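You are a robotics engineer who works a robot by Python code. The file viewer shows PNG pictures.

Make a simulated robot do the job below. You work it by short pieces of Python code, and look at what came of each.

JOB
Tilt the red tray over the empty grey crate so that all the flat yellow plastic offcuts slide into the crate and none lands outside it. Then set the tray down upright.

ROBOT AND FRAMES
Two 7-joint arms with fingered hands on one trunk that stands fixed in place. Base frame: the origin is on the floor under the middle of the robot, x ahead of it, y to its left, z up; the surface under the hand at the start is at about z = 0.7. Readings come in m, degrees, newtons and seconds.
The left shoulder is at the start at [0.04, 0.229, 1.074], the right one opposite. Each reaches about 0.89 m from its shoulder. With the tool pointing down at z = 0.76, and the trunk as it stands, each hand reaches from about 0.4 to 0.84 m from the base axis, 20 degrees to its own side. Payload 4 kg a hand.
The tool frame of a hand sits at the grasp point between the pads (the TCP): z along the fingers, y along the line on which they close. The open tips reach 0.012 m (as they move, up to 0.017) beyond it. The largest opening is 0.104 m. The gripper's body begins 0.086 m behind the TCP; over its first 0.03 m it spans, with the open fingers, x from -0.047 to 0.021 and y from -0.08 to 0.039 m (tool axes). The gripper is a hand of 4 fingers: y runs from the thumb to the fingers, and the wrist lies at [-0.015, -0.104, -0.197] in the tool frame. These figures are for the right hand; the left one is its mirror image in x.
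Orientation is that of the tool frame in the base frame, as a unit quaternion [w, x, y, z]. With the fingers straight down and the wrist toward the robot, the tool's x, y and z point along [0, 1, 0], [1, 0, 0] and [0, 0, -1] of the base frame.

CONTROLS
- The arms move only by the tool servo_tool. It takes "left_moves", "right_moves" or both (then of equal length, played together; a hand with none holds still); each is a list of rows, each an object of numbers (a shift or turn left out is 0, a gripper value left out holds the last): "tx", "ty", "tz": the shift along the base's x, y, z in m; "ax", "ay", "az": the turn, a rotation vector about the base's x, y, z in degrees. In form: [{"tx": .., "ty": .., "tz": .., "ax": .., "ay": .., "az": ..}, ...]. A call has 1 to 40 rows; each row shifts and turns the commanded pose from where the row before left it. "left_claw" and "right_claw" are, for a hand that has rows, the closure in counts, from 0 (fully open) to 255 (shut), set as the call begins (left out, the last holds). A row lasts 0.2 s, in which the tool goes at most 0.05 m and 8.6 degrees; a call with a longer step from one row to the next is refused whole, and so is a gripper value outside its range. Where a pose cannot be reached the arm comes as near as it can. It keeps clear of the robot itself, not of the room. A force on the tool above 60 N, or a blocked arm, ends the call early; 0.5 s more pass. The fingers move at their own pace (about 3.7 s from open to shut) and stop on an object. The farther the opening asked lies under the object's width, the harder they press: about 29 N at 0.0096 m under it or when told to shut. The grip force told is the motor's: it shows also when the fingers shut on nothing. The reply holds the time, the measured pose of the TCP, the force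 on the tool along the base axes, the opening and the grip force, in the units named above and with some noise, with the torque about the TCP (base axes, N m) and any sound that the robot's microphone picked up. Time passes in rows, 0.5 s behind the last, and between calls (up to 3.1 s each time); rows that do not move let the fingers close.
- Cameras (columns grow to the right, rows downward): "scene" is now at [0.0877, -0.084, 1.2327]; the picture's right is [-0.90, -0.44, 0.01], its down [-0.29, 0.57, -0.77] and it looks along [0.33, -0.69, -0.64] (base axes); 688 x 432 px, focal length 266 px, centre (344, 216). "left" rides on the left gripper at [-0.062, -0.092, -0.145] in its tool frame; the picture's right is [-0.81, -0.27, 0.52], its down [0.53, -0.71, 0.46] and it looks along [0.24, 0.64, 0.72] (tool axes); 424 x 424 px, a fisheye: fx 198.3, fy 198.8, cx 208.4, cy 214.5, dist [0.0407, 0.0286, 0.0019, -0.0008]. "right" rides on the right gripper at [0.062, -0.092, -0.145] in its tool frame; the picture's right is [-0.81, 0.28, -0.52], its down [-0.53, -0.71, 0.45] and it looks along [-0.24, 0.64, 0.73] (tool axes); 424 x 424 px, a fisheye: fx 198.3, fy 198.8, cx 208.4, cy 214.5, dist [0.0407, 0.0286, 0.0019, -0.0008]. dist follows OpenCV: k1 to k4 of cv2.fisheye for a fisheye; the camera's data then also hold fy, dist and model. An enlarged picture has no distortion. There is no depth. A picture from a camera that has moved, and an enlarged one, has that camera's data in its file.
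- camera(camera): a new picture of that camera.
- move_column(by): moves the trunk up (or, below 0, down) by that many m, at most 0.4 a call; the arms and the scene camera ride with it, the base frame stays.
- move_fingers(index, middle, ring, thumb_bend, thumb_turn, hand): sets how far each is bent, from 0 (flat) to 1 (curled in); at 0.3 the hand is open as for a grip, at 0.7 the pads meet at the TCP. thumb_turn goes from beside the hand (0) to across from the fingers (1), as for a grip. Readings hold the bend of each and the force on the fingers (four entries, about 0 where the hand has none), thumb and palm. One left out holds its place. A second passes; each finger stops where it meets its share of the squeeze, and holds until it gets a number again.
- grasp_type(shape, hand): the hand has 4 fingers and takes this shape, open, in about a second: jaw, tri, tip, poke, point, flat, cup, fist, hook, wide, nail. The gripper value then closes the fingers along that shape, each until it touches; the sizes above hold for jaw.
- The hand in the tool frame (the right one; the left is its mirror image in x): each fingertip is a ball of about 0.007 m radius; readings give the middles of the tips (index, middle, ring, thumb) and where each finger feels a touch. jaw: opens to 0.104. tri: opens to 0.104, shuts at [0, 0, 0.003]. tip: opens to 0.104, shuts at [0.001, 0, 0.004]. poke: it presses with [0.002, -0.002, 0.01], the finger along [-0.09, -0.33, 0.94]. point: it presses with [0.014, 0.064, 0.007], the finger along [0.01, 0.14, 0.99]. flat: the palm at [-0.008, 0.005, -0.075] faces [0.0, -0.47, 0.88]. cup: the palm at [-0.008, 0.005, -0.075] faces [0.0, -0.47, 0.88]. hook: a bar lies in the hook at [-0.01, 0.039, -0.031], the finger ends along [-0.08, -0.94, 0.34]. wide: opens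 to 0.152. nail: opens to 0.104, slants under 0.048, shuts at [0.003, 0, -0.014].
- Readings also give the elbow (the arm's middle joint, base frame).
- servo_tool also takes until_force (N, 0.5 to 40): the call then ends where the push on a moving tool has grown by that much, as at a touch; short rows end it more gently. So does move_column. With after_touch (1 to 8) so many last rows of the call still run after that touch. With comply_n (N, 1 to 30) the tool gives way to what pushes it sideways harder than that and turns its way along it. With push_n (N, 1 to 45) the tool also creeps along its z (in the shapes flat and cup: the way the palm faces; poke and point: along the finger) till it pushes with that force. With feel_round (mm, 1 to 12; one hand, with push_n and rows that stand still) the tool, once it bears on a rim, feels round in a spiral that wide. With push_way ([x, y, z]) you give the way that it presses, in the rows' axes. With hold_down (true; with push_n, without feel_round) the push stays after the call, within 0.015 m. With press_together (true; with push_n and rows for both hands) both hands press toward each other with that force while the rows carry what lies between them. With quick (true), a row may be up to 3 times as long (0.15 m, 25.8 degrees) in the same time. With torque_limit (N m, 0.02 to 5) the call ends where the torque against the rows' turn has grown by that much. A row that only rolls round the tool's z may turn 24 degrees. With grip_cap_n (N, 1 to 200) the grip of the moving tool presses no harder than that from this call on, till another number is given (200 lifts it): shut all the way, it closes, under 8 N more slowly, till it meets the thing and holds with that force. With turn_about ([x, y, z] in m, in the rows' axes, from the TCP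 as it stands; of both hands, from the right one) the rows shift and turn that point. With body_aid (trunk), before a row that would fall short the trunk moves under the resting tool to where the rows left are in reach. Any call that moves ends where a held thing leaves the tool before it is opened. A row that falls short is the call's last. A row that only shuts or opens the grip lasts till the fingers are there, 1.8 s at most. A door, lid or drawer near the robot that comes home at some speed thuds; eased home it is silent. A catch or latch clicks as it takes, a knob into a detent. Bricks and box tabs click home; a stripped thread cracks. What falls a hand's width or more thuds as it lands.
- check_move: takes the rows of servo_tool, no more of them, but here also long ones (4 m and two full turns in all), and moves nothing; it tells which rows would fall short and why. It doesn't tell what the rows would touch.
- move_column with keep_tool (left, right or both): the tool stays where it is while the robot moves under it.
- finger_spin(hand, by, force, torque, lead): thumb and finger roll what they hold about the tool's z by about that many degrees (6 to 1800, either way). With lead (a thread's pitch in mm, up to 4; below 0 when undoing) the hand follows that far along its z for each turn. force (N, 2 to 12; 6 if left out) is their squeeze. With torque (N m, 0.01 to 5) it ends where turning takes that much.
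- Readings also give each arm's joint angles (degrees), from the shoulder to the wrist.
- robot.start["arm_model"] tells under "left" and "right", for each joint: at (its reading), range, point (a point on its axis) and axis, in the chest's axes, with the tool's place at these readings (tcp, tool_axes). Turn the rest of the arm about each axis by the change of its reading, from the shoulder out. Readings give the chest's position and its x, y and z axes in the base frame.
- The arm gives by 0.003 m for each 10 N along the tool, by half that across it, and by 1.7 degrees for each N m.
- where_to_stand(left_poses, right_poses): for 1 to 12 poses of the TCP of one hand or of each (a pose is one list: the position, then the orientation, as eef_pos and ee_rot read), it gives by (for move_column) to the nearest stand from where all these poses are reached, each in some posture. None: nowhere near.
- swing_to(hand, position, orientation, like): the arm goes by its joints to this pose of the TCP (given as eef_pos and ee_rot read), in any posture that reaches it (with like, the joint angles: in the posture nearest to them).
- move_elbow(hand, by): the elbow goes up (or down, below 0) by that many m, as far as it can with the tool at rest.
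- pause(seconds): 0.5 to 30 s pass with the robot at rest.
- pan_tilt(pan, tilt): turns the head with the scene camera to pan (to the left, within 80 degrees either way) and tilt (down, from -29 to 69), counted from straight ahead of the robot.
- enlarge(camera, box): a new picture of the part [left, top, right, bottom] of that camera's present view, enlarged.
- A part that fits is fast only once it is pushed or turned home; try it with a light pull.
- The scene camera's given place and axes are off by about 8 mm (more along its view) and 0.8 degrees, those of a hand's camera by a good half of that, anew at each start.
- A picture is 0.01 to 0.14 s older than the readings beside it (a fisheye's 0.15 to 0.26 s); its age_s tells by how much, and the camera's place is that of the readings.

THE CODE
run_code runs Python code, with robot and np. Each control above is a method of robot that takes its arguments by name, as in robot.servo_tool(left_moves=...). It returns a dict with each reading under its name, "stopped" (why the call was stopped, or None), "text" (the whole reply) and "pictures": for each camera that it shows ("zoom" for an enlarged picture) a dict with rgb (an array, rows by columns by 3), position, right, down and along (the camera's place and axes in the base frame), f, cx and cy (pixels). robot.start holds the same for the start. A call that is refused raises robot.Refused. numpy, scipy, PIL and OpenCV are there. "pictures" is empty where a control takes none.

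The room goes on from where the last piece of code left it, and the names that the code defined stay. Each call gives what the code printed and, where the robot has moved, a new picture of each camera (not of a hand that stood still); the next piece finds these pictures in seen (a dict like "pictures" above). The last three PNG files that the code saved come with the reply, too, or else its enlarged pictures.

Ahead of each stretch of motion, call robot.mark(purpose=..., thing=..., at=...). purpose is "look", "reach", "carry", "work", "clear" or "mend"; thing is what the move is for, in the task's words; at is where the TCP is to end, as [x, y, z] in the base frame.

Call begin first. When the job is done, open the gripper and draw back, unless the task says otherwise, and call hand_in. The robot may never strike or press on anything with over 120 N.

Request:
begin()

```text
The code runs in /workdir/runs/start0.
time: 0.0
left_eef_pos: [0.5517, -0.0351, 1.0868]
left_ee_rot: [0.0, 0.707, 0.707, 0.0]
left_contact_force: [0.3, 0.7, 0.9]
left_wrist_torque: [-0.01, 0.02, 0.02]
left_grip_width: 0.1037
left_grip_force: 0.0
left_shape: jaw
left_bend: [0.3, 0.3, 0.3, 0.3, 0.97]
left_finger forces: [0.1, 0.0, 0.0, 0.0, 0.0, 0.0]
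left_fingertips: [[-0.0062, 0.058, 0.003], [0.0111, 0.059, 0.0037], [0.0279, 0.0596, -0.0005], [0.0001, -0.0594, 0.0015]]
left_joint angles: [90.9, 3.9, -52.6, 90.1, 47.7, -117.1, 62.8]
left_elbow: [0.3877, 0.2262, 1.1006]
right_eef_pos: [0.3769, -0.4731, 1.1316]
right_ee_rot: [0.0, 0.707, 0.707, 0.002]
right_contact_force: [0.4, -0.4, 0.8]
right_wrist_torque: [0.0, 0.01, -0.01]
right_grip_width: 0.1036
right_grip_force: 0.0
right_shape: jaw
right_bend: [0.3, 0.3, 0.3, 0.3, 0.97]
right_finger forces: [0.1, 0.1, 0.0, 0.0, 0.0, 0.1]
right_fingertips: [[0.0063, 0.0583, 0.0031], [-0.0115, 0.0592, 0.0039], [-0.0283, 0.0588, 0.0007], [0.0003, -0.0587, 0.0025]]
right_joint angles: [37.7, 121.3, -12.3, 111.0, 116.8, -69.1, 12.6]
right_elbow: [-0.0441, -0.5264, 1.2272]
trunk travel left (down, up): [-0.279, 0.228]
chest position: [0.0144, -0.0001, 1.0746]
chest axes: [[0.9999, 0.0, -0.0134], [0.0, 1.0, 0.0], [0.0134, 0.0, 0.9999]]
head pan, tilt: [-63.9, 39.4]
at 0 s; pictures: scene, right, left
```

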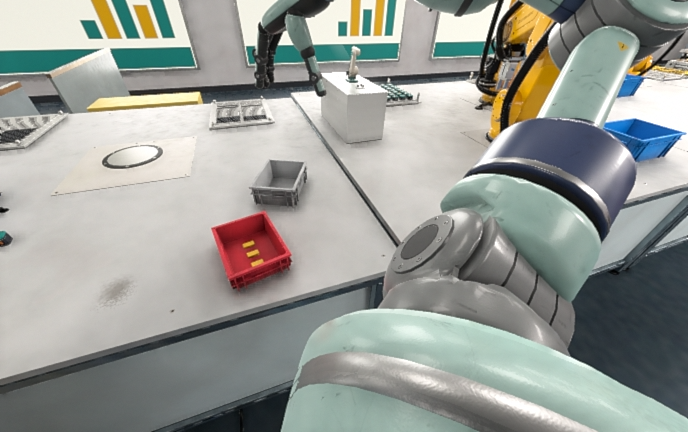

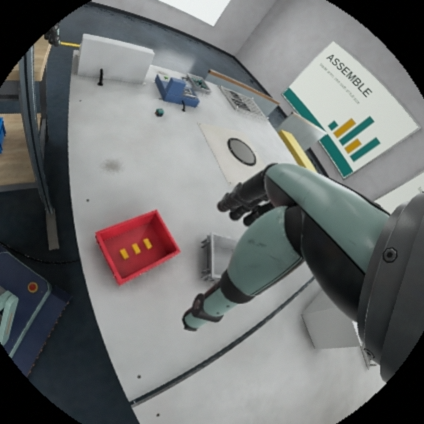

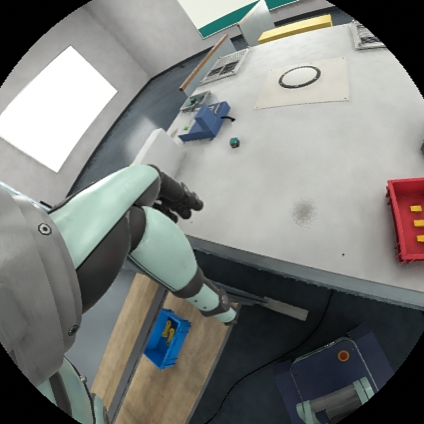

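```python
import numpy as np, json
from PIL import Image
s=robot.start
print(s.keys())
for k,p in s['pictures'].items():
    print(k,{a:(b if a!='rgb' else b.shape) for a,b in p.items()})
print(json.dumps(s['arm_model'],default=lambda o:np.asarray(o).tolist()))
z1=robot.enlarge(camera='scene',box=[195,195,310,300])
p=z1['pictures']['zoom'];print({a:(b if a!='rgb' else b.shape) for a,b in p.items()})
Image.fromarray(p['rgb']).save('z1.png')
z2=robot.enlarge(camera='scene',box=[235,145,325,220])
p=z2['pictures']['zoom'];print({a:(b if a!='rgb' else b.shape) for a,b in p.items()})
Image.fromarray(p['rgb']).save('z2.png')
z3=robot.enlarge(camera='right',box=[85,195,190,300])
p=z3['pictures']['zoom'];print({a:(b if a!='rgb' else b.shape) for a,b in p.items()})
Image.fromarray(p['rgb']).save('z3.png')
```

```text
dict_keys(['stopped', 'text', 'time', 'left_eef_pos', 'left_ee_rot', 'left_contact_force', 'left_wrist_torque', 'left_grip_width', 'left_grip_force', 'left_shape', 'left_bend', 'left_finger forces', 'left_fingertips', 'left_joint angles', 'left_elbow', 'right_eef_pos', 'right_ee_rot', 'right_contact_force', 'right_wrist_torque', 'right_grip_width', 'right_grip_force', 'right_shape', 'right_bend', 'right_finger forces', 'right_fingertips', 'right_joint angles', 'right_elbow', 'trunk travel left (down, up)', 'chest position', 'chest axes', 'head pan, tilt', 'pictures', 'arm_model'])
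scene {'position': array([ 0.0877, -0.084 ,  1.2327]), 'right': array([-0.898 , -0.4398,  0.012 ]), 'down': array([-0.2896,  0.5703, -0.7687]), 'along': array([ 0.3313, -0.6938, -0.6395]), 'f': 265.6, 'cx': 344.0, 'cy': 216.0, 'age_s': 0.051, 'rgb': (432, 688, 3)}
right {'position': array([ 0.2858, -0.4115,  1.2766]), 'right': array([ 0.275 , -0.8123,  0.5144]), 'down': array([-0.7134, -0.531 , -0.4572]), 'along': array([ 0.6445, -0.2412, -0.7255]), 'f': 198.3, 'cx': 208.4, 'cy': 214.5, 'fy': 198.8, 'dist': array([ 0.0407,  0.0286,  0.0019, -0.0008]), 'model': 'fisheye', 'age_s': 0.17, 'rgb': (424, 424, 3)}
left {'position': array([ 0.4596, -0.0953,  1.2307]), 'right': array([-0.2743, -0.8103, -0.5178]), 'down': array([-0.7133,  0.5326, -0.4556]), 'along': array([ 0.645 ,  0.2444, -0.7241]), 'f': 198.3, 'cx': 208.4, 'cy': 214.5, 'fy': 198.8, 'dist': array([ 0.0407,  0.0286,  0.0019, -0.0008]), 'model': 'fisheye', 'age_s': 0.184, 'rgb': (424, 424, 3)}
{"left": {"at": [90.85, 3.91, -52.55, 90.09, 47.72, -117.07, 62.78], "range": [[-66.0, 170.0], [-23.0, 147.0], [-147.0, 147.0], [2.0, 144.0], [-164.0, 164.0], [-115.0, 115.0], [-172.0, 172.0]], "point": [[0.0256, 0.158, 0.0007], [0.0256, 0.2289, 0.0007], [0.1287, 0.236, 0.0036], [0.3703, 0.2283, 0.0289], [0.4042, 0.1504, 0.0913], [0.4118, -0.0195, 0.2221], [0.4461, -0.0195, 0.1791]], "axis": [[0.0, -1.0, 0.0], [-0.0283, 0.0, 0.9996], [-0.9973, -0.0681, -0.0282], [0.0639, -0.6067, -0.7924], [-0.0353, 0.7921, -0.6093], [-0.6949, -0.4576, -0.5547], [-0.6234, -0.0009, 0.7819]], "slides": [false, false, false, false, false, false, false], "tcp": [0.5216, -0.0344, 0.0277], "tool_axes": [[-0.0007, 1.0, 0.0006], [0.9996, 0.0007, 0.0274], [0.0274, 0.0006, -0.9996]]}, "right": {"at": [37.71, 121.33, -12.32, 111.02, 116.81, -69.07, 12.57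], "range": [[-66.0, 170.0], [-23.0, 147.0], [-147.0, 147.0], [2.0, 144.0], [-164.0, 164.0], [-115.0, 115.0], [-172.0, 172.0]], "point": [[0.0256, -0.1579, 0.0007], [0.0256, -0.2289, 0.0007], [-0.0078, -0.3171, 0.0428], [-0.0592, -0.5265, 0.1551], [0.0357, -0.5315, 0.2009], [0.2365, -0.488, 0.2627], [0.2707, -0.4879, 0.2197]], "axis": [[0.0, -1.0, 0.0], [-0.7828, 0.0, -0.6223], [-0.3236, -0.8542, 0.4071], [-0.3523, 0.5081, 0.786], [0.9358, 0.2028, 0.2883], [0.1704, -0.9763, 0.1336], [0.6225, 0.0016, -0.7827]], "slides": [false, false, false, false, false, false, false], "tcp": [0.346, -0.4726, 0.0683], "tool_axes": [[-0.0001, 1.0, 0.0019], [0.9997, 0.0001, 0.0261], [0.0261, 0.0019, -0.9997]]}}
{'position': array([ 0.0877, -0.084 ,  1.2327]), 'right': array([-0.898 , -0.4398,  0.012 ]), 'down': array([-0.2896,  0.5703, -0.7687]), 'along': array([ 0.3313, -0.6938, -0.6395]), 'f': 1092.8, 'cx': 720.5, 'cy': 86.4, 'age_s': 0.051, 'rgb': (432, 688, 3)}
{'position': array([ 0.0877, -0.084 ,  1.2327]), 'right': array([-0.898 , -0.4398,  0.012 ]), 'down': array([-0.2896,  0.5703, -0.7687]), 'along': array([ 0.3313, -0.6938, -0.6395]), 'f': 1529.9, 'cx': 712.6, 'cy': 409.0, 'age_s': 0.051, 'rgb': (432, 688, 3)}
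{'position': array([ 0.2858, -0.4115,  1.2766]), 'right': array([ 0.275 , -0.8123,  0.5144]), 'down': array([-0.7134, -0.531 , -0.4572]), 'along': array([ 0.6445, -0.2412, -0.7255]), 'f': 653.5, 'cx': 484.7, 'cy': 80.4, 'age_s': 0.17, 'rgb': (424, 424, 3)}
at 0 s; pictures: z1.png, z2.png, z3.png
```

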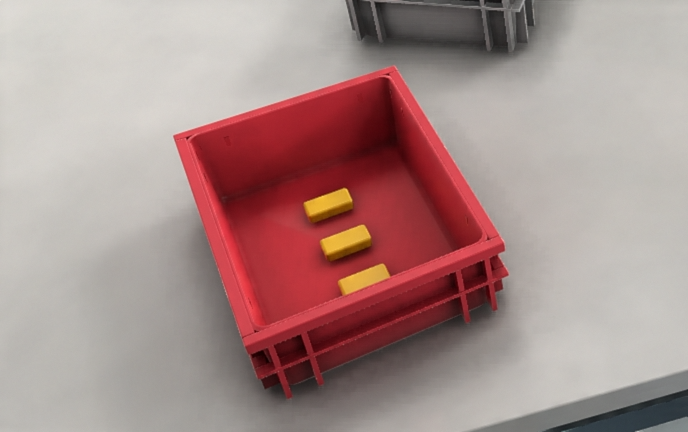

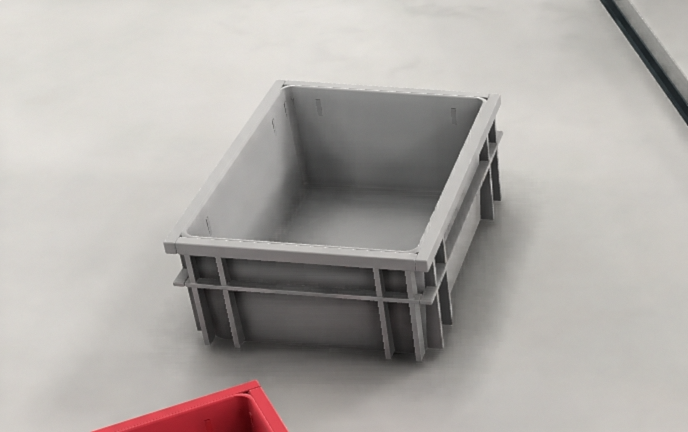

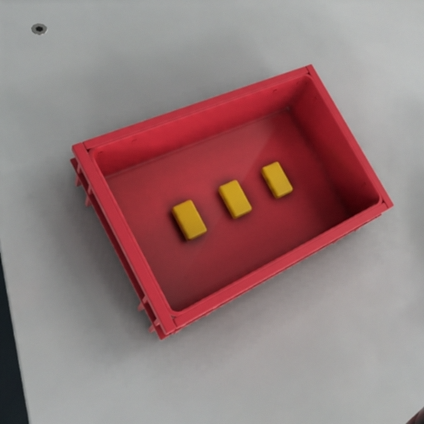

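```python
import cv2
def ray(p,u,v):
    if p.get('model')=='fisheye':
        K=np.array([[p['f'],0,p['cx']],[0,p['fy'],p['cy']],[0,0,1]])
        x,y=cv2.fisheye.undistortPoints(np.array([[[u,v]]],float),K,np.array(p['dist']))[0,0]
    else:
        x=(u-p['cx'])/p['f'];y=(v-p['cy'])/p['f']
    d=p['right']*x+p['down']*y+p['along']
    return np.array(p['position']),d/np.linalg.norm(d)
def onz(p,u,v,z):
    o,d=ray(p,u,v);return o+d*(z-o[2])/d[2]
def tri(rs):
    A=np.zeros((3,3));b=np.zeros(3)
    for o,d in rs:
        M=np.eye(3)-np.outer(d,d);A+=M;b+=M@o
    x=np.linalg.solve(A,b)
    return x,[round(float(np.linalg.norm(np.cross(x-o,d))),4) for o,d in rs]
def proj(p,X):
    d=np.array(X)-p['position'];c=np.array([d@p['right'],d@p['down'],d@p['along']])
    if p.get('model')=='fisheye':
        r=np.hypot(c[0],c[1]);th=np.arctan2(r,c[2]);k=p['dist']
        td=th*(1+k[0]*th**2+k[1]*th**4+k[2]*th**6+k[3]*th**8)
        return np.array([p['cx']+p['f']*td*c[0]/r,p['cy']+p['fy']*td*c[1]/r])
    return np.array([p['cx']+p['f']*c[0]/c[2],p['cy']+p['f']*c[1]/c[2]])
np.set_printoptions(precision=4,suppress=True)
P1=z1['pictures']['zoom'];P2=z2['pictures']['zoom'];P3=z3['pictures']['zoom']
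a=[(174,137),(394,66),(503,241),(244,340)]
b=[(311,65),(394,205),(166,333),(72,146)]
for u,v in zip(a,b):
    print(tri([ray(P1,*u),ray(P3,*v)]))
z4=robot.enlarge(camera='right',box=[185,220,265,300]);P4=z4['pictures']['zoom']
z5=robot.enlarge(camera='left',box=[330,170,424,270]);P5=z5['pictures']['zoom']
Image.fromarray(P4['rgb']).resize((848,848),Image.LANCZOS).save('z4.png')
Image.fromarray(P5['rgb']).resize((848,848),Image.LANCZOS).save('z5.png')
Image.fromarray(P1['rgb']).resize((1376,864),Image.LANCZOS).save('z1.png')
```

```text
(array([ 0.6685, -0.4209,  0.7194]), [0.0021, 0.0021])
(array([ 0.5862, -0.5574,  0.7136]), [0.0009, 0.0009])
(array([ 0.3979, -0.4342,  0.7336]), [0.0018, 0.0018])
(array([ 0.4806, -0.305 ,  0.7403]), [0.0006, 0.0006])
at 0 s; pictures: z4.png, z5.png, z1.png
```

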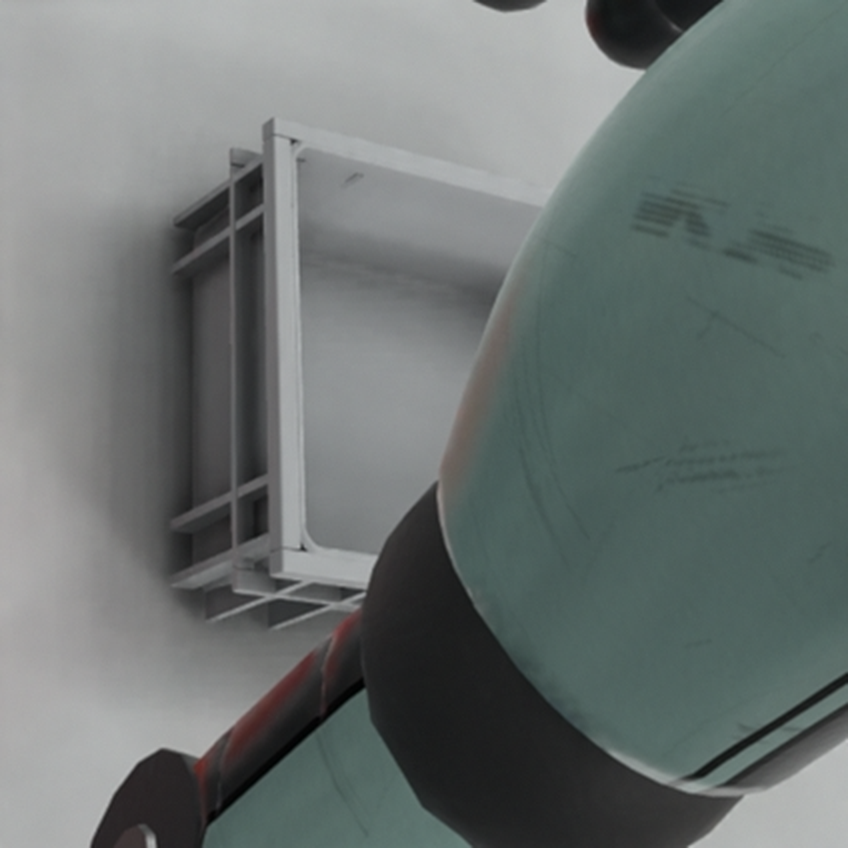

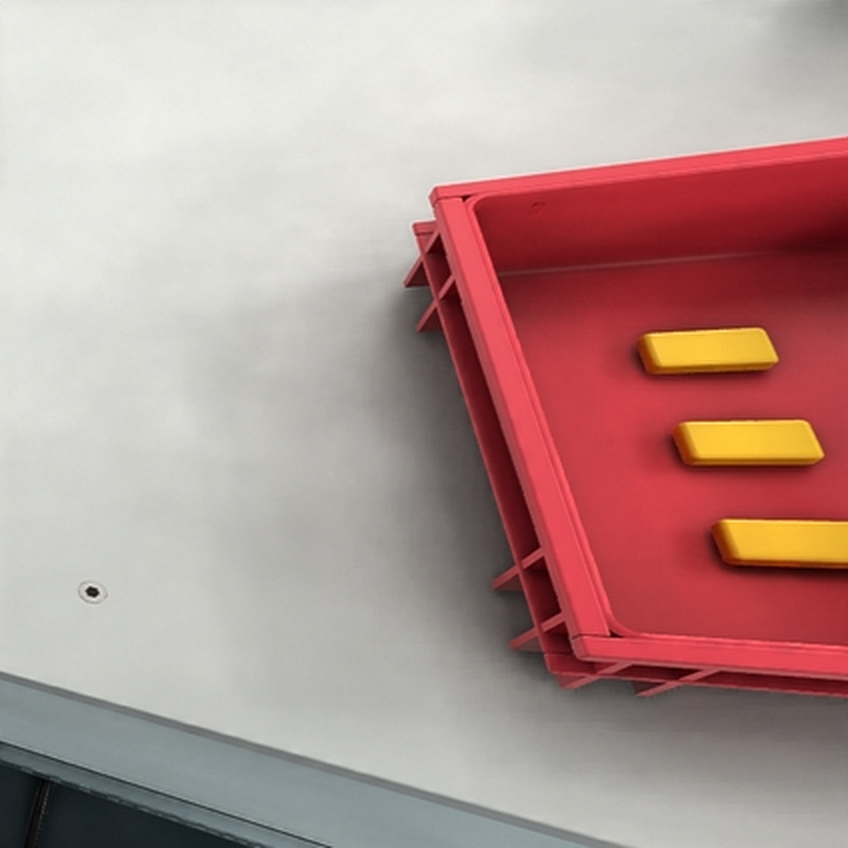

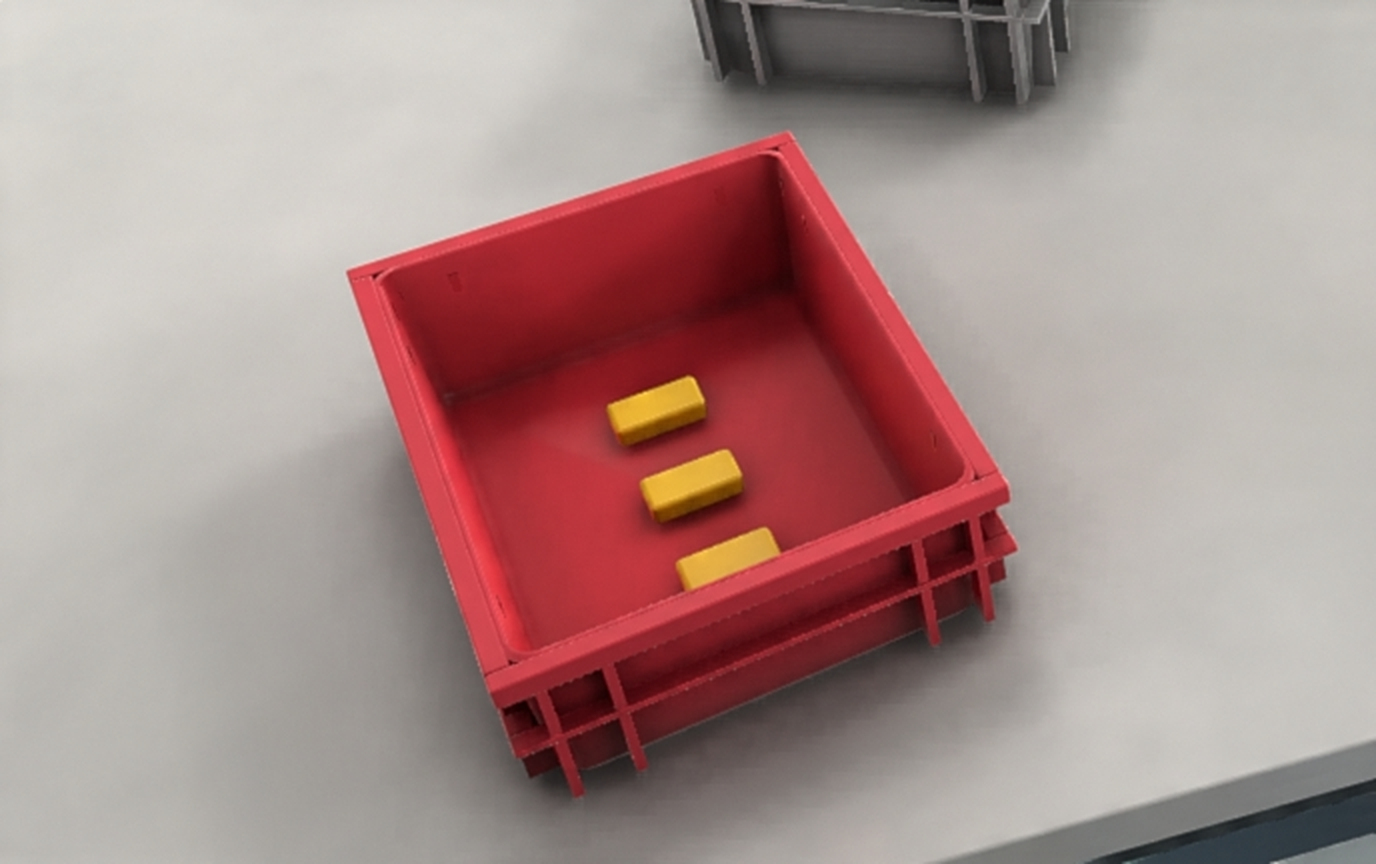

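```python
print(tri([ray(P1,174,136),ray(P3,311,65),ray(P5,216.5,94.5)]))
print(tri([ray(P3,311,65),ray(P5,216.5,94.5)]))
print(tri([ray(P1,243,339),ray(P3,72,146),ray(P5,288,320)]))
print(tri([ray(P3,72,146),ray(P5,288,320)]))
print('screw',tri([ray(P3,39,29),ray(P5,46,296)]))
Z={}
def zoom(cam,box,name,sc=2):
    p=robot.enlarge(camera=cam,box=box)['pictures']['zoom'];Z[name]=p
    h,w=p['rgb'].shape[:2]
    Image.fromarray(p['rgb']).resize((w*sc,h*sc),Image.LANCZOS).save(name+'.png');return p
zoom('scene',[30,110,230,235],'a')
zoom('right',[185,105,295,215],'b')
zoom('left',[245,30,365,150],'c')
```

```text
(array([ 0.6525, -0.4191,  0.7383]), [0.0082, 0.0043, 0.0068])
(array([ 0.6474, -0.419 ,  0.7512]), [0.0012, 0.0012])
(array([ 0.48  , -0.3068,  0.7444]), [0.0032, 0.0014, 0.0044])
(array([ 0.4794, -0.3075,  0.7505]), [0.0021, 0.0021])
screw (array([ 0.5722, -0.2131,  0.6949]), [0.0005, 0.0005])
at 0 s; pictures: a.png, b.png, c.png
```

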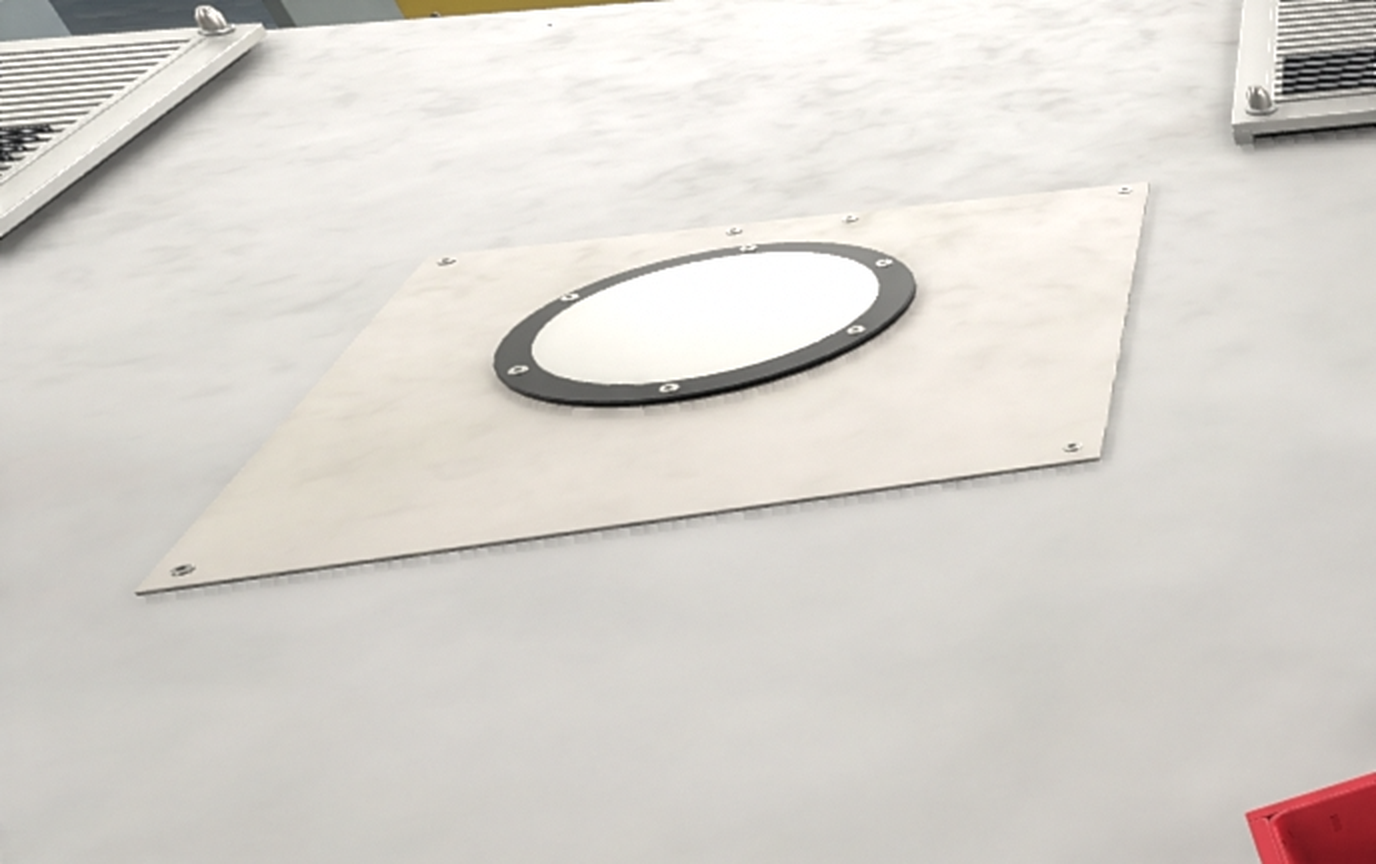

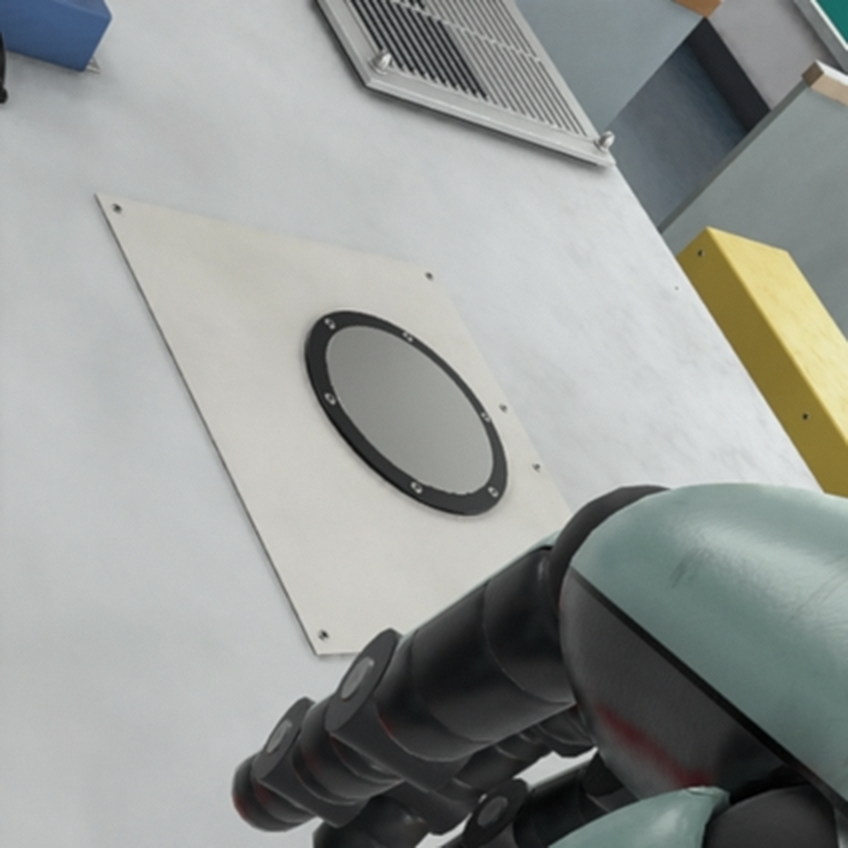

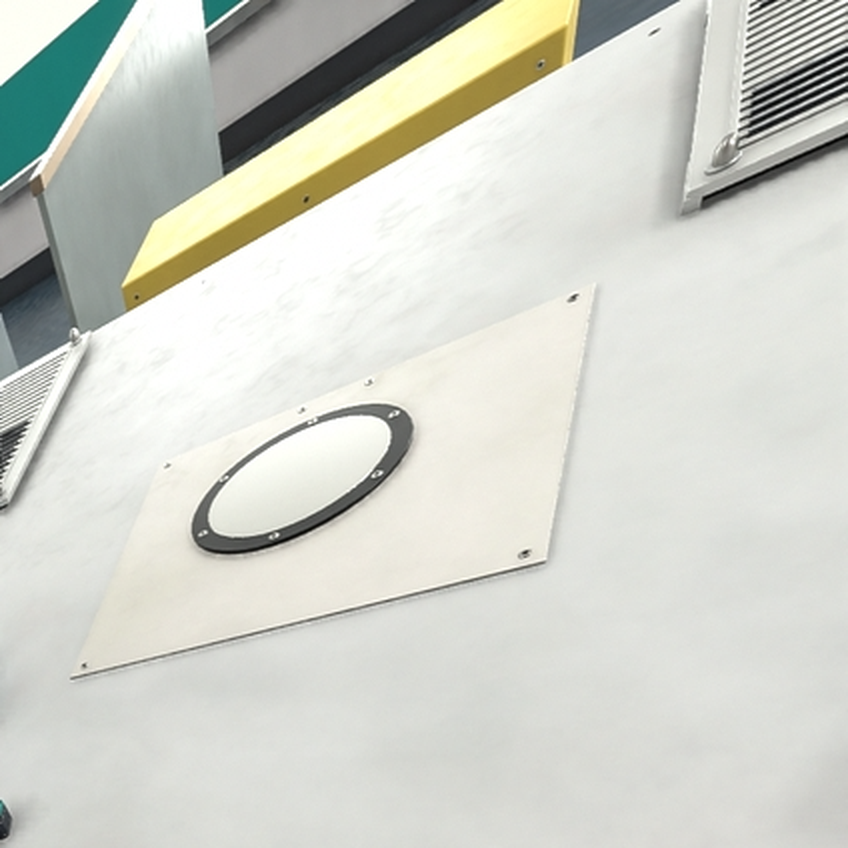

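```python
zoom('scene',[140,290,204,330],'d')
Image.fromarray(P2['rgb']).resize((1376,864),Image.LANCZOS).save('z2.png')
Image.fromarray(P3['rgb']).resize((1272,1272),Image.LANCZOS).save('z3.png')
```

```text
at 0 s; pictures: d.png, z2.png, z3.png
```

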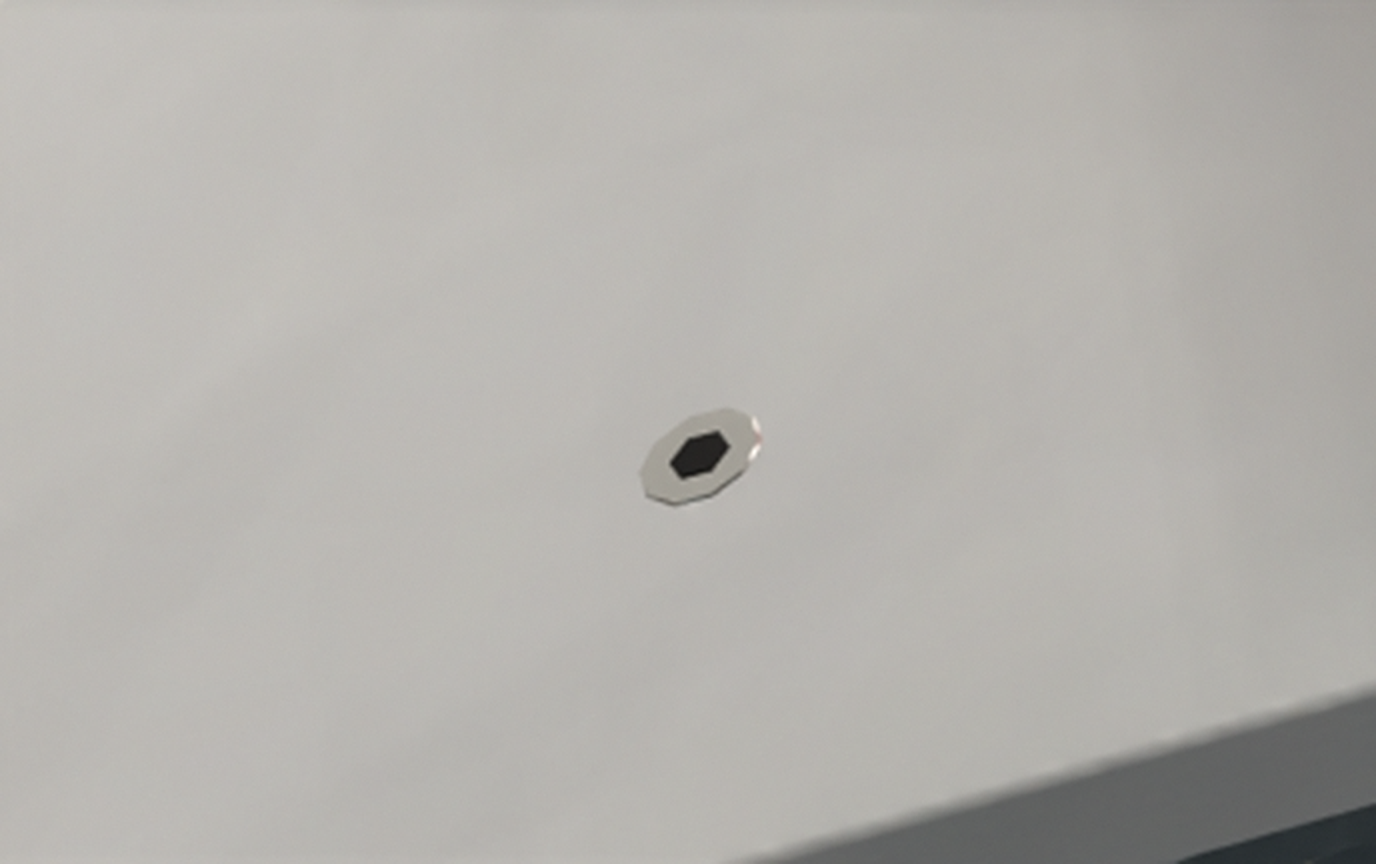

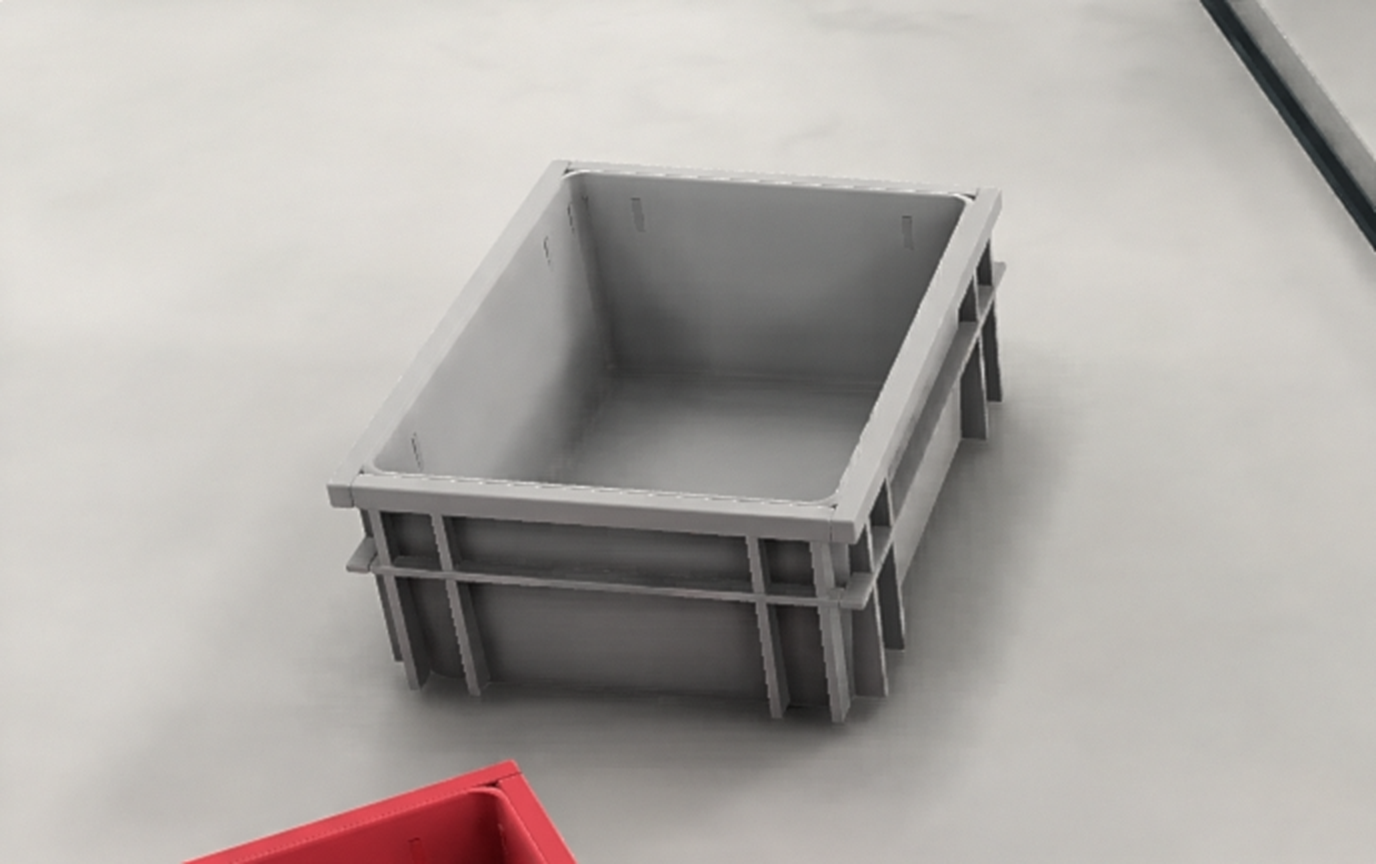

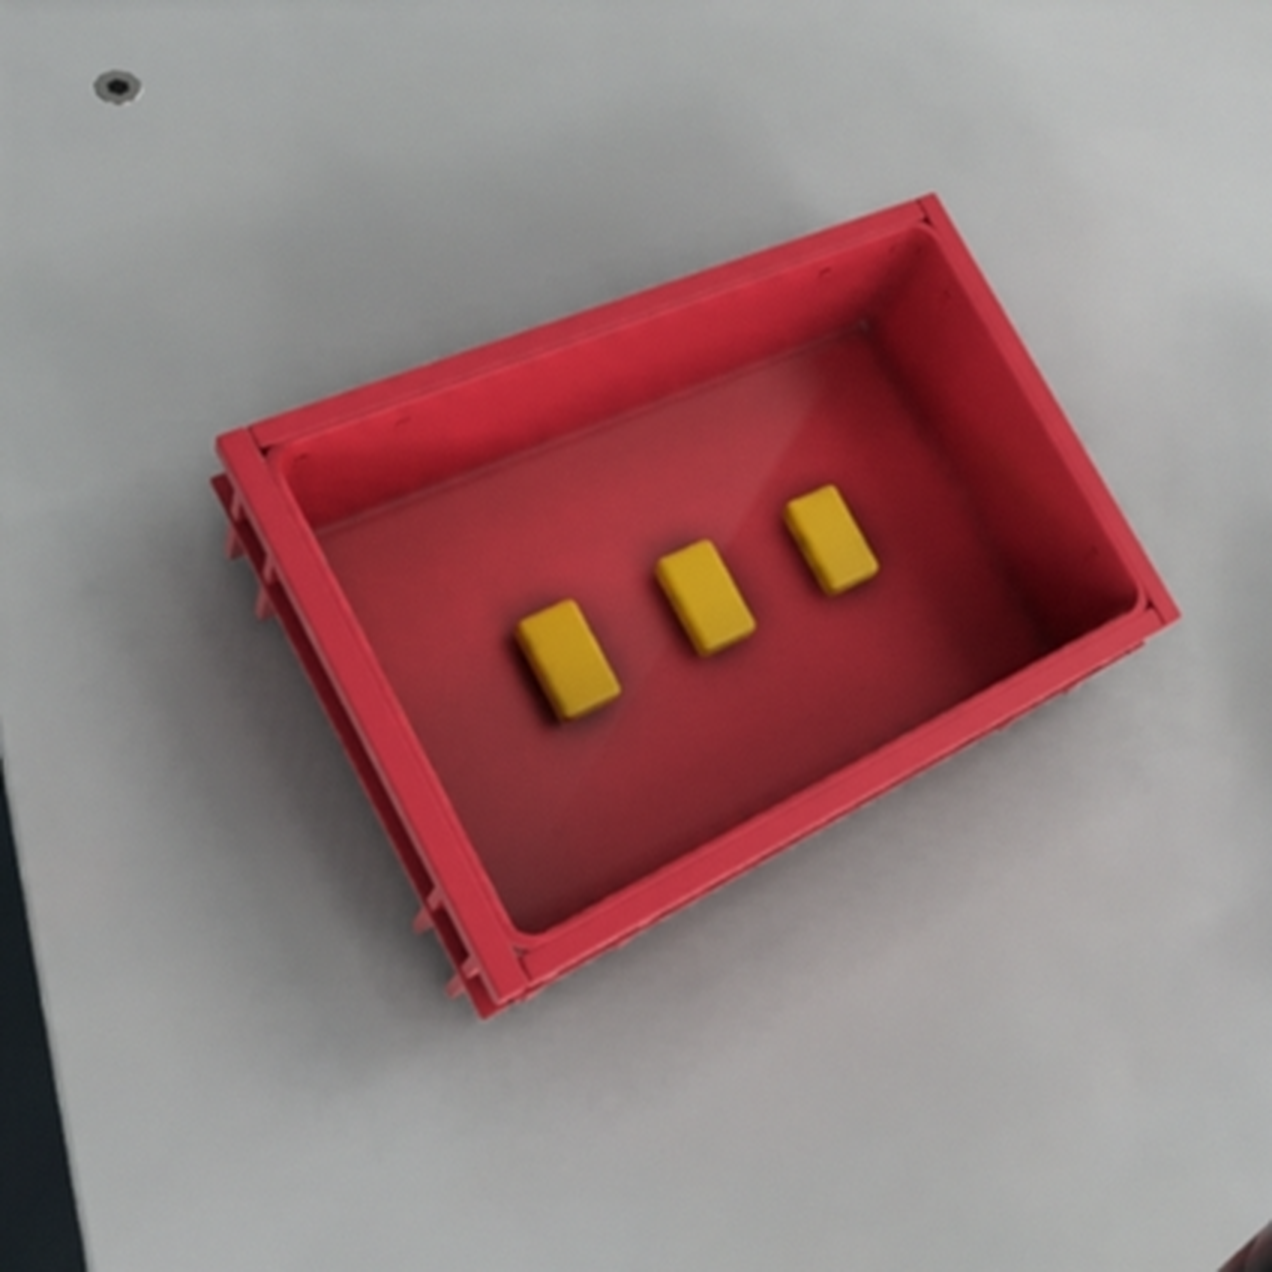

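```python
from scipy.optimize import least_squares
from scipy.spatial.transform import Rotation as Rot
# obs: name -> list of (cam, pic, u, v, scale)
obs={
's0':[('scene',Z['d'],700,455,2),('right',P3,118,87,3),('left',P5,92,592,2)],
'p1':[('scene',Z['a'],182,569,2),('right',Z['b'],117,208,2),('left',Z['c'],84,665,2)],
'p2':[('scene',Z['a'],1072,446,2),('right',Z['b'],323,635,2),('left',Z['c'],524,553,2)],
'p3':[('scene',Z['a'],447,261,2),('right',Z['b'],429,275,2),('left',Z['c'],167,465,2)],
'p4':[('scene',Z['a'],1125,189,2),('left',Z['c'],573,297,2)],
'p5':[('scene',Z['a'],851,218,2),('right',Z['b'],537,467,2),('left',Z['c'],369,381,2)],
'A':[('scene',P1,347,272,2),('right',P3,934,193,3),('left',P5,435,187,2)],
'B':[('scene',P1,790,132,2),('right',P3,1182,615,3)],
'C':[('scene',P1,1008,481,2),('right',P3,499,998,3)],
'D':[('scene',P1,490,686,2),('right',P3,218,438,3),('left',P5,583,650,2)],
'gA':[('scene',P2,328,485,2),('right',P4,272,118,2)],
'gB':[('scene',P2,855,521,2),('right',P4,281,571,2)],
'gC':[('scene',P2,1001,190,2)],
'gD':[('scene',P2,553,160,2)],
'y1':[('scene',P1,655,403,2),('right',P3,832,537,3),('left',P5,708,346,2)],
'y2':[('scene',P1,690,478,2),('right',P3,707,596,3),('left',P5,750,440,2)],
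'r1':[('scene',P1,579,795,2),('right',P3,231,556,3),('left',P5,563,686,2)],
'r2':[('scene',P1,989,619,2),('right',P3,451,993,3)],
'r3':[('scene',P2,414,688,2),('right',P4,174,222,2)],
'r4':[('scene',P2,838,721,2),('right',P4,172,583,2)],
}
cams=['scene','right','left']
def corr(p,dp,dr):
    R=Rot.from_rotvec(dr).as_matrix();q=dict(p);q['position']=p['position']+dp
    for k in('right','down','along'):q[k]=R@p[k]
    return q
def rect(c,n):
    x,y,z,a,L,W=c;u=np.array([np.cos(a),np.sin(a),0]);v=np.array([-np.sin(a),np.cos(a),0])
    return np.array([x,y,z])+n[0]*L/2*u+n[1]*W/2*v
free=[k for k in obs if k not in('A','B','C','D','gA','gB','gC','gD')]
x0=np.r_[np.zeros(18),[.52,-.42,.76,-.6,.2,.15],[.5,-.75,.76,-1.2,.2,.15],np.concatenate([tri([ray(p,u/s,v/s) for c,p,u,v,s in obs[k]])[0] for k in free])]
def pts(x):
    P={k:x[30+3*i:33+3*i] for i,k in enumerate(free)}
    for k,n in zip('ABCD',[(1,1),(1,-1),(-1,-1),(-1,1)]):P[k]=rect(x[18:24],n)
    for k,n in zip(['gA','gB','gC','gD'],[(-1,1),(-1,-1),(1,-1),(1,1)]):P[k]=rect(x[24:30],n)
    return P
def res(x):
    r=[];P=pts(x)
    for i,c in enumerate(cams):
        f=1 if i==0 else .55
        r+=list(x[6*i:6*i+3]/(.006*f))+list(x[6*i+3:6*i+6]/(np.radians(.6)*f))
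    for k in obs:
        for c,p,u,v,s in obs[k]:
            i=cams.index(c);q=corr(p,x[6*i:6*i+3],x[6*i+3:6*i+6])
            r+=list((proj(q,P[k])-np.array([u,v])/s)/.8)
    for k in('p2','p3','p4','p5'):r.append((P[k][2]-P['p1'][2])/.0005)
    r.append((P['p1'][2]-P['s0'][2]-.004)/.002)
    for k in('r1','r2','r3','r4'):r.append((P[k][2]-P['s0'][2]-.003)/.005)
    return np.array(r)
sol=least_squares(res,x0,loss='soft_l1');X=sol.x
print(X[:18].reshape(3,6));print('tray',X[18:24],np.degrees(X[21]));print('crate',X[24:30],np.degrees(X[27]))
for k,v in pts(X).items():print(k,v)
print(np.abs(res(X)).max(),np.sqrt((res(X)**2).mean()))
```

```text
[[-0.003   0.0093  0.009  -0.0183 -0.0031 -0.013 ]
 [ 0.0006  0.0005 -0.0055  0.0001  0.0034  0.0028]
 [ 0.0003 -0.0026  0.0014  0.0025  0.01    0.0014]]
tray [ 0.5159 -0.4259  0.7542 -0.5784  0.2007  0.1511] -33.139918489426854
crate [ 0.6331 -0.7269  0.7699 -1.2253  0.2003  0.151 ] -70.20603523849246
s0 [ 0.5673 -0.2141  0.6941]
p1 [ 1.3379 -0.3542  0.6988]
p2 [ 1.0412 -0.6471  0.6988]
p3 [ 1.6154 -0.6314  0.6988]
p4 [ 1.32   -0.9259  0.6988]
p5 [ 1.4455 -0.8004  0.6988]
y1 [ 0.5499 -0.4477  0.7056]
y2 [ 0.5155 -0.4255  0.7056]
r1 [ 0.4675 -0.3179  0.6972]
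r2 [ 0.3981 -0.4249  0.697 ]
r3 [ 0.6612 -0.6126  0.6981]
r4 [ 0.5412 -0.6569  0.6966]
A [ 0.6412 -0.4176  0.7542]
B [ 0.5586 -0.5441  0.7542]
C [ 0.3905 -0.4343  0.7542]
D [ 0.4731 -0.3078  0.7542]
gA [ 0.6702 -0.6071  0.7699]
gB [ 0.5281 -0.6582  0.7699]
gC [ 0.596  -0.8467  0.7699]
gD [ 0.7381 -0.7956  0.7699]
2.280733143946456 0.5896075255445717
at 0 s; pictures: none, as the robot has not moved
```

```python
zoom('scene',[220,0,380,105],'h')
AM=s['arm_model']['right']
cpos=np.array(s['chest position']);cax=np.array(s['chest axes']).T
def fk(q,cpos=cpos,cax=cax):
    R=np.eye(3);t=np.zeros(3);J=[]
    for i in range(7):
        p=np.array(AM['point'][i]);a=np.array(AM['axis'][i]);a=a/np.linalg.norm(a)
        J.append(cpos+cax@(R@p+t))
        Ri=Rot.from_rotvec(a*np.radians(q[i]-AM['at'][i])).as_matrix()
        t=t+R@(p-Ri@p);R=R@Ri
    return cpos+cax@(R@np.array(AM['tcp'])+t),cax@R@np.array(AM['tool_axes']).T,np.array(J)
print(fk(s['right_joint angles']))
print(fk(s['right_joint angles'],cax=cax.T))
print(s['right_eef_pos'],s['right_elbow'])
```

```text
(array([ 0.3613, -0.4727,  1.1383]), array([[ 0.0003,  1.    ,  0.0125],
       [ 1.    , -0.0002,  0.0024],
       [ 0.0024,  0.0125, -1.    ]]), array([[ 0.04  , -0.158 ,  1.075 ],
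       [ 0.04  , -0.229 ,  1.075 ],
       [ 0.0072, -0.3172,  1.1175],
       [-0.0426, -0.5267,  1.2304],
       [ 0.0529, -0.5317,  1.2749],
       [ 0.2545, -0.4882,  1.3341],
       [ 0.2881, -0.4881,  1.2906]]))
(array([ 0.3595, -0.4727,  1.1475]), array([[ 0.0002,  0.9993,  0.0393],
       [ 1.    , -0.0002,  0.0024],
       [ 0.0024,  0.0393, -0.9993]]), array([[ 0.04  , -0.158 ,  1.0756],
       [ 0.04  , -0.229 ,  1.0756],
       [ 0.0061, -0.3172,  1.1173],
       [-0.0468, -0.5267,  1.2288],
       [ 0.0475, -0.5317,  1.2759],
       [ 0.2474, -0.4882,  1.3405],
       [ 0.2822, -0.4881,  1.2979]]))
[0.3769, -0.4731, 1.1316] [-0.0441, -0.5264, 1.2272]
at 0 s; pictures: h.png
```

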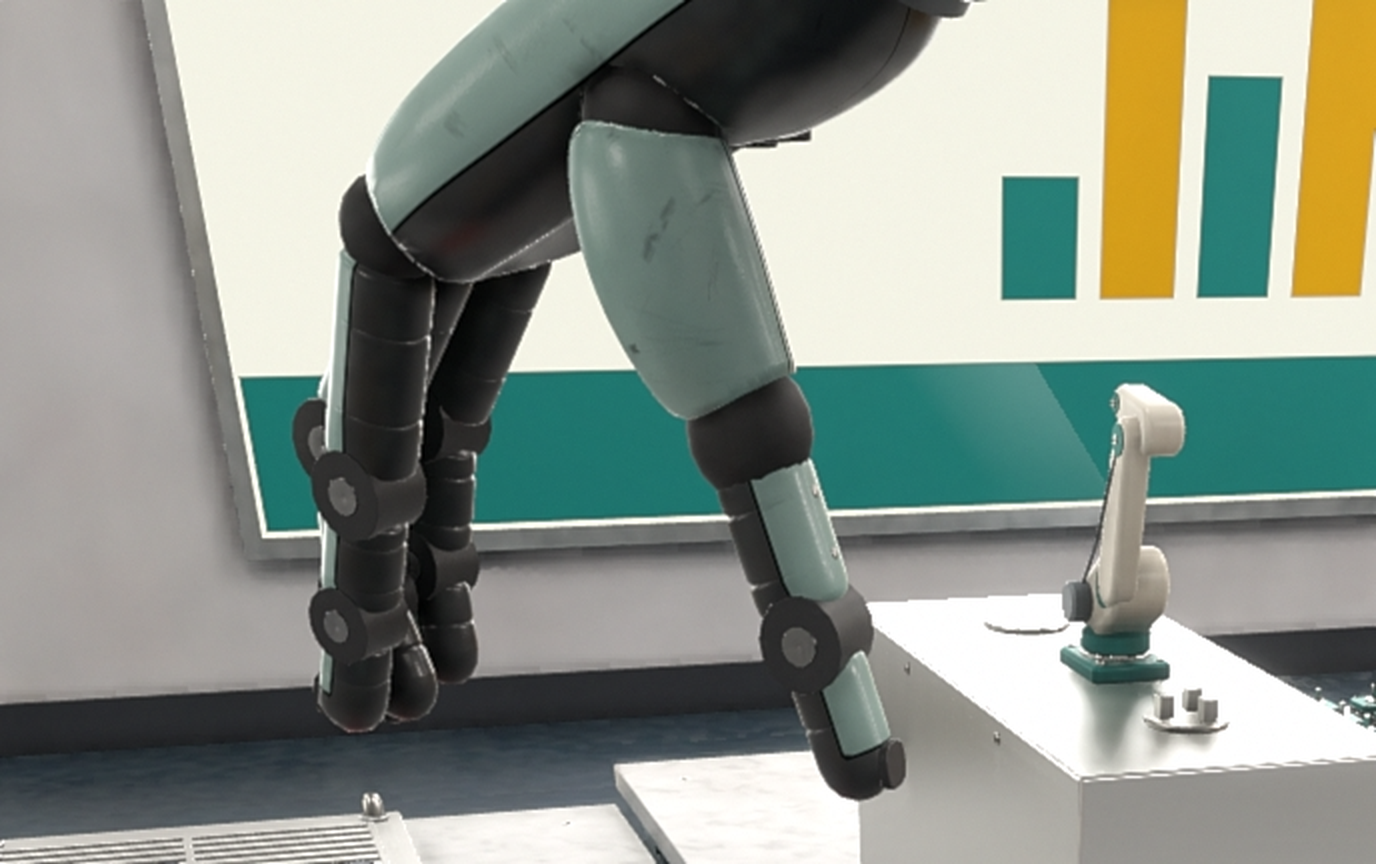

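```python
def q2R(q):return Rot.from_quat([q[1],q[2],q[3],q[0]]).as_matrix()
def R2q(R):
    q=Rot.from_matrix(R).as_quat();return [q[3],q[0],q[1],q[2]]
def cs(p):return corr(p,X[0:3],X[3:6])
def cl(p):return corr(p,X[12:15],X[15:18])
R0=q2R(s['right_ee_rot']);p0=np.array(s['right_eef_pos'])
H=cs(Z['h'])
for t in s['right_fingertips']:
    w=p0+R0@np.array(t);print(proj(H,w)*2,proj(Z['h'],w)*2,proj(s['pictures']['right'],w),proj(Z['b'],w)*2)
for n,(u,v),xx in [('tip',(352,693),.006),('dip',(355,625),.006),('pip',(368,492),.006),('mcp',(395,225),.006),('ttip',(850,757),0),('tip_j',(815,640),0),('tmcp',(750,432),0),('tbase',(650,120),0)]:
    o,d=ray(H,u/2,v/2);o=R0.T@(o-p0);d=R0.T@d
    print(n,o+d*(xx-o[0])/d[0])
```

```text
[336.5598 693.0844] [341.5878 609.4786] [217.4495 205.7128] [234.2823 786.0122]
[387.8779 679.8564] [395.1428 596.6061] [229.8835 214.1383] [317.4339 841.9915]
[435.5285 649.1735] [444.6633 565.2052] [242.92   220.9832] [405.8049 887.8257]
[832.4039 756.3524] [852.6205 671.4353] [186.2343 313.563 ] [  14.538  1555.2759]
tip [0.006  0.0544 0.0027]
dip [ 0.006   0.0506 -0.0106]
pip [ 0.006   0.042  -0.0352]
mcp [ 0.006   0.0263 -0.0792]
ttip [ 0.     -0.0625  0.0022]
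tip_j [ 0.     -0.0557 -0.0178]
tmcp [ 0.     -0.0437 -0.051 ]
tbase [ 0.    -0.027 -0.096]
at 0 s; pictures: none, as the robot has not moved
```

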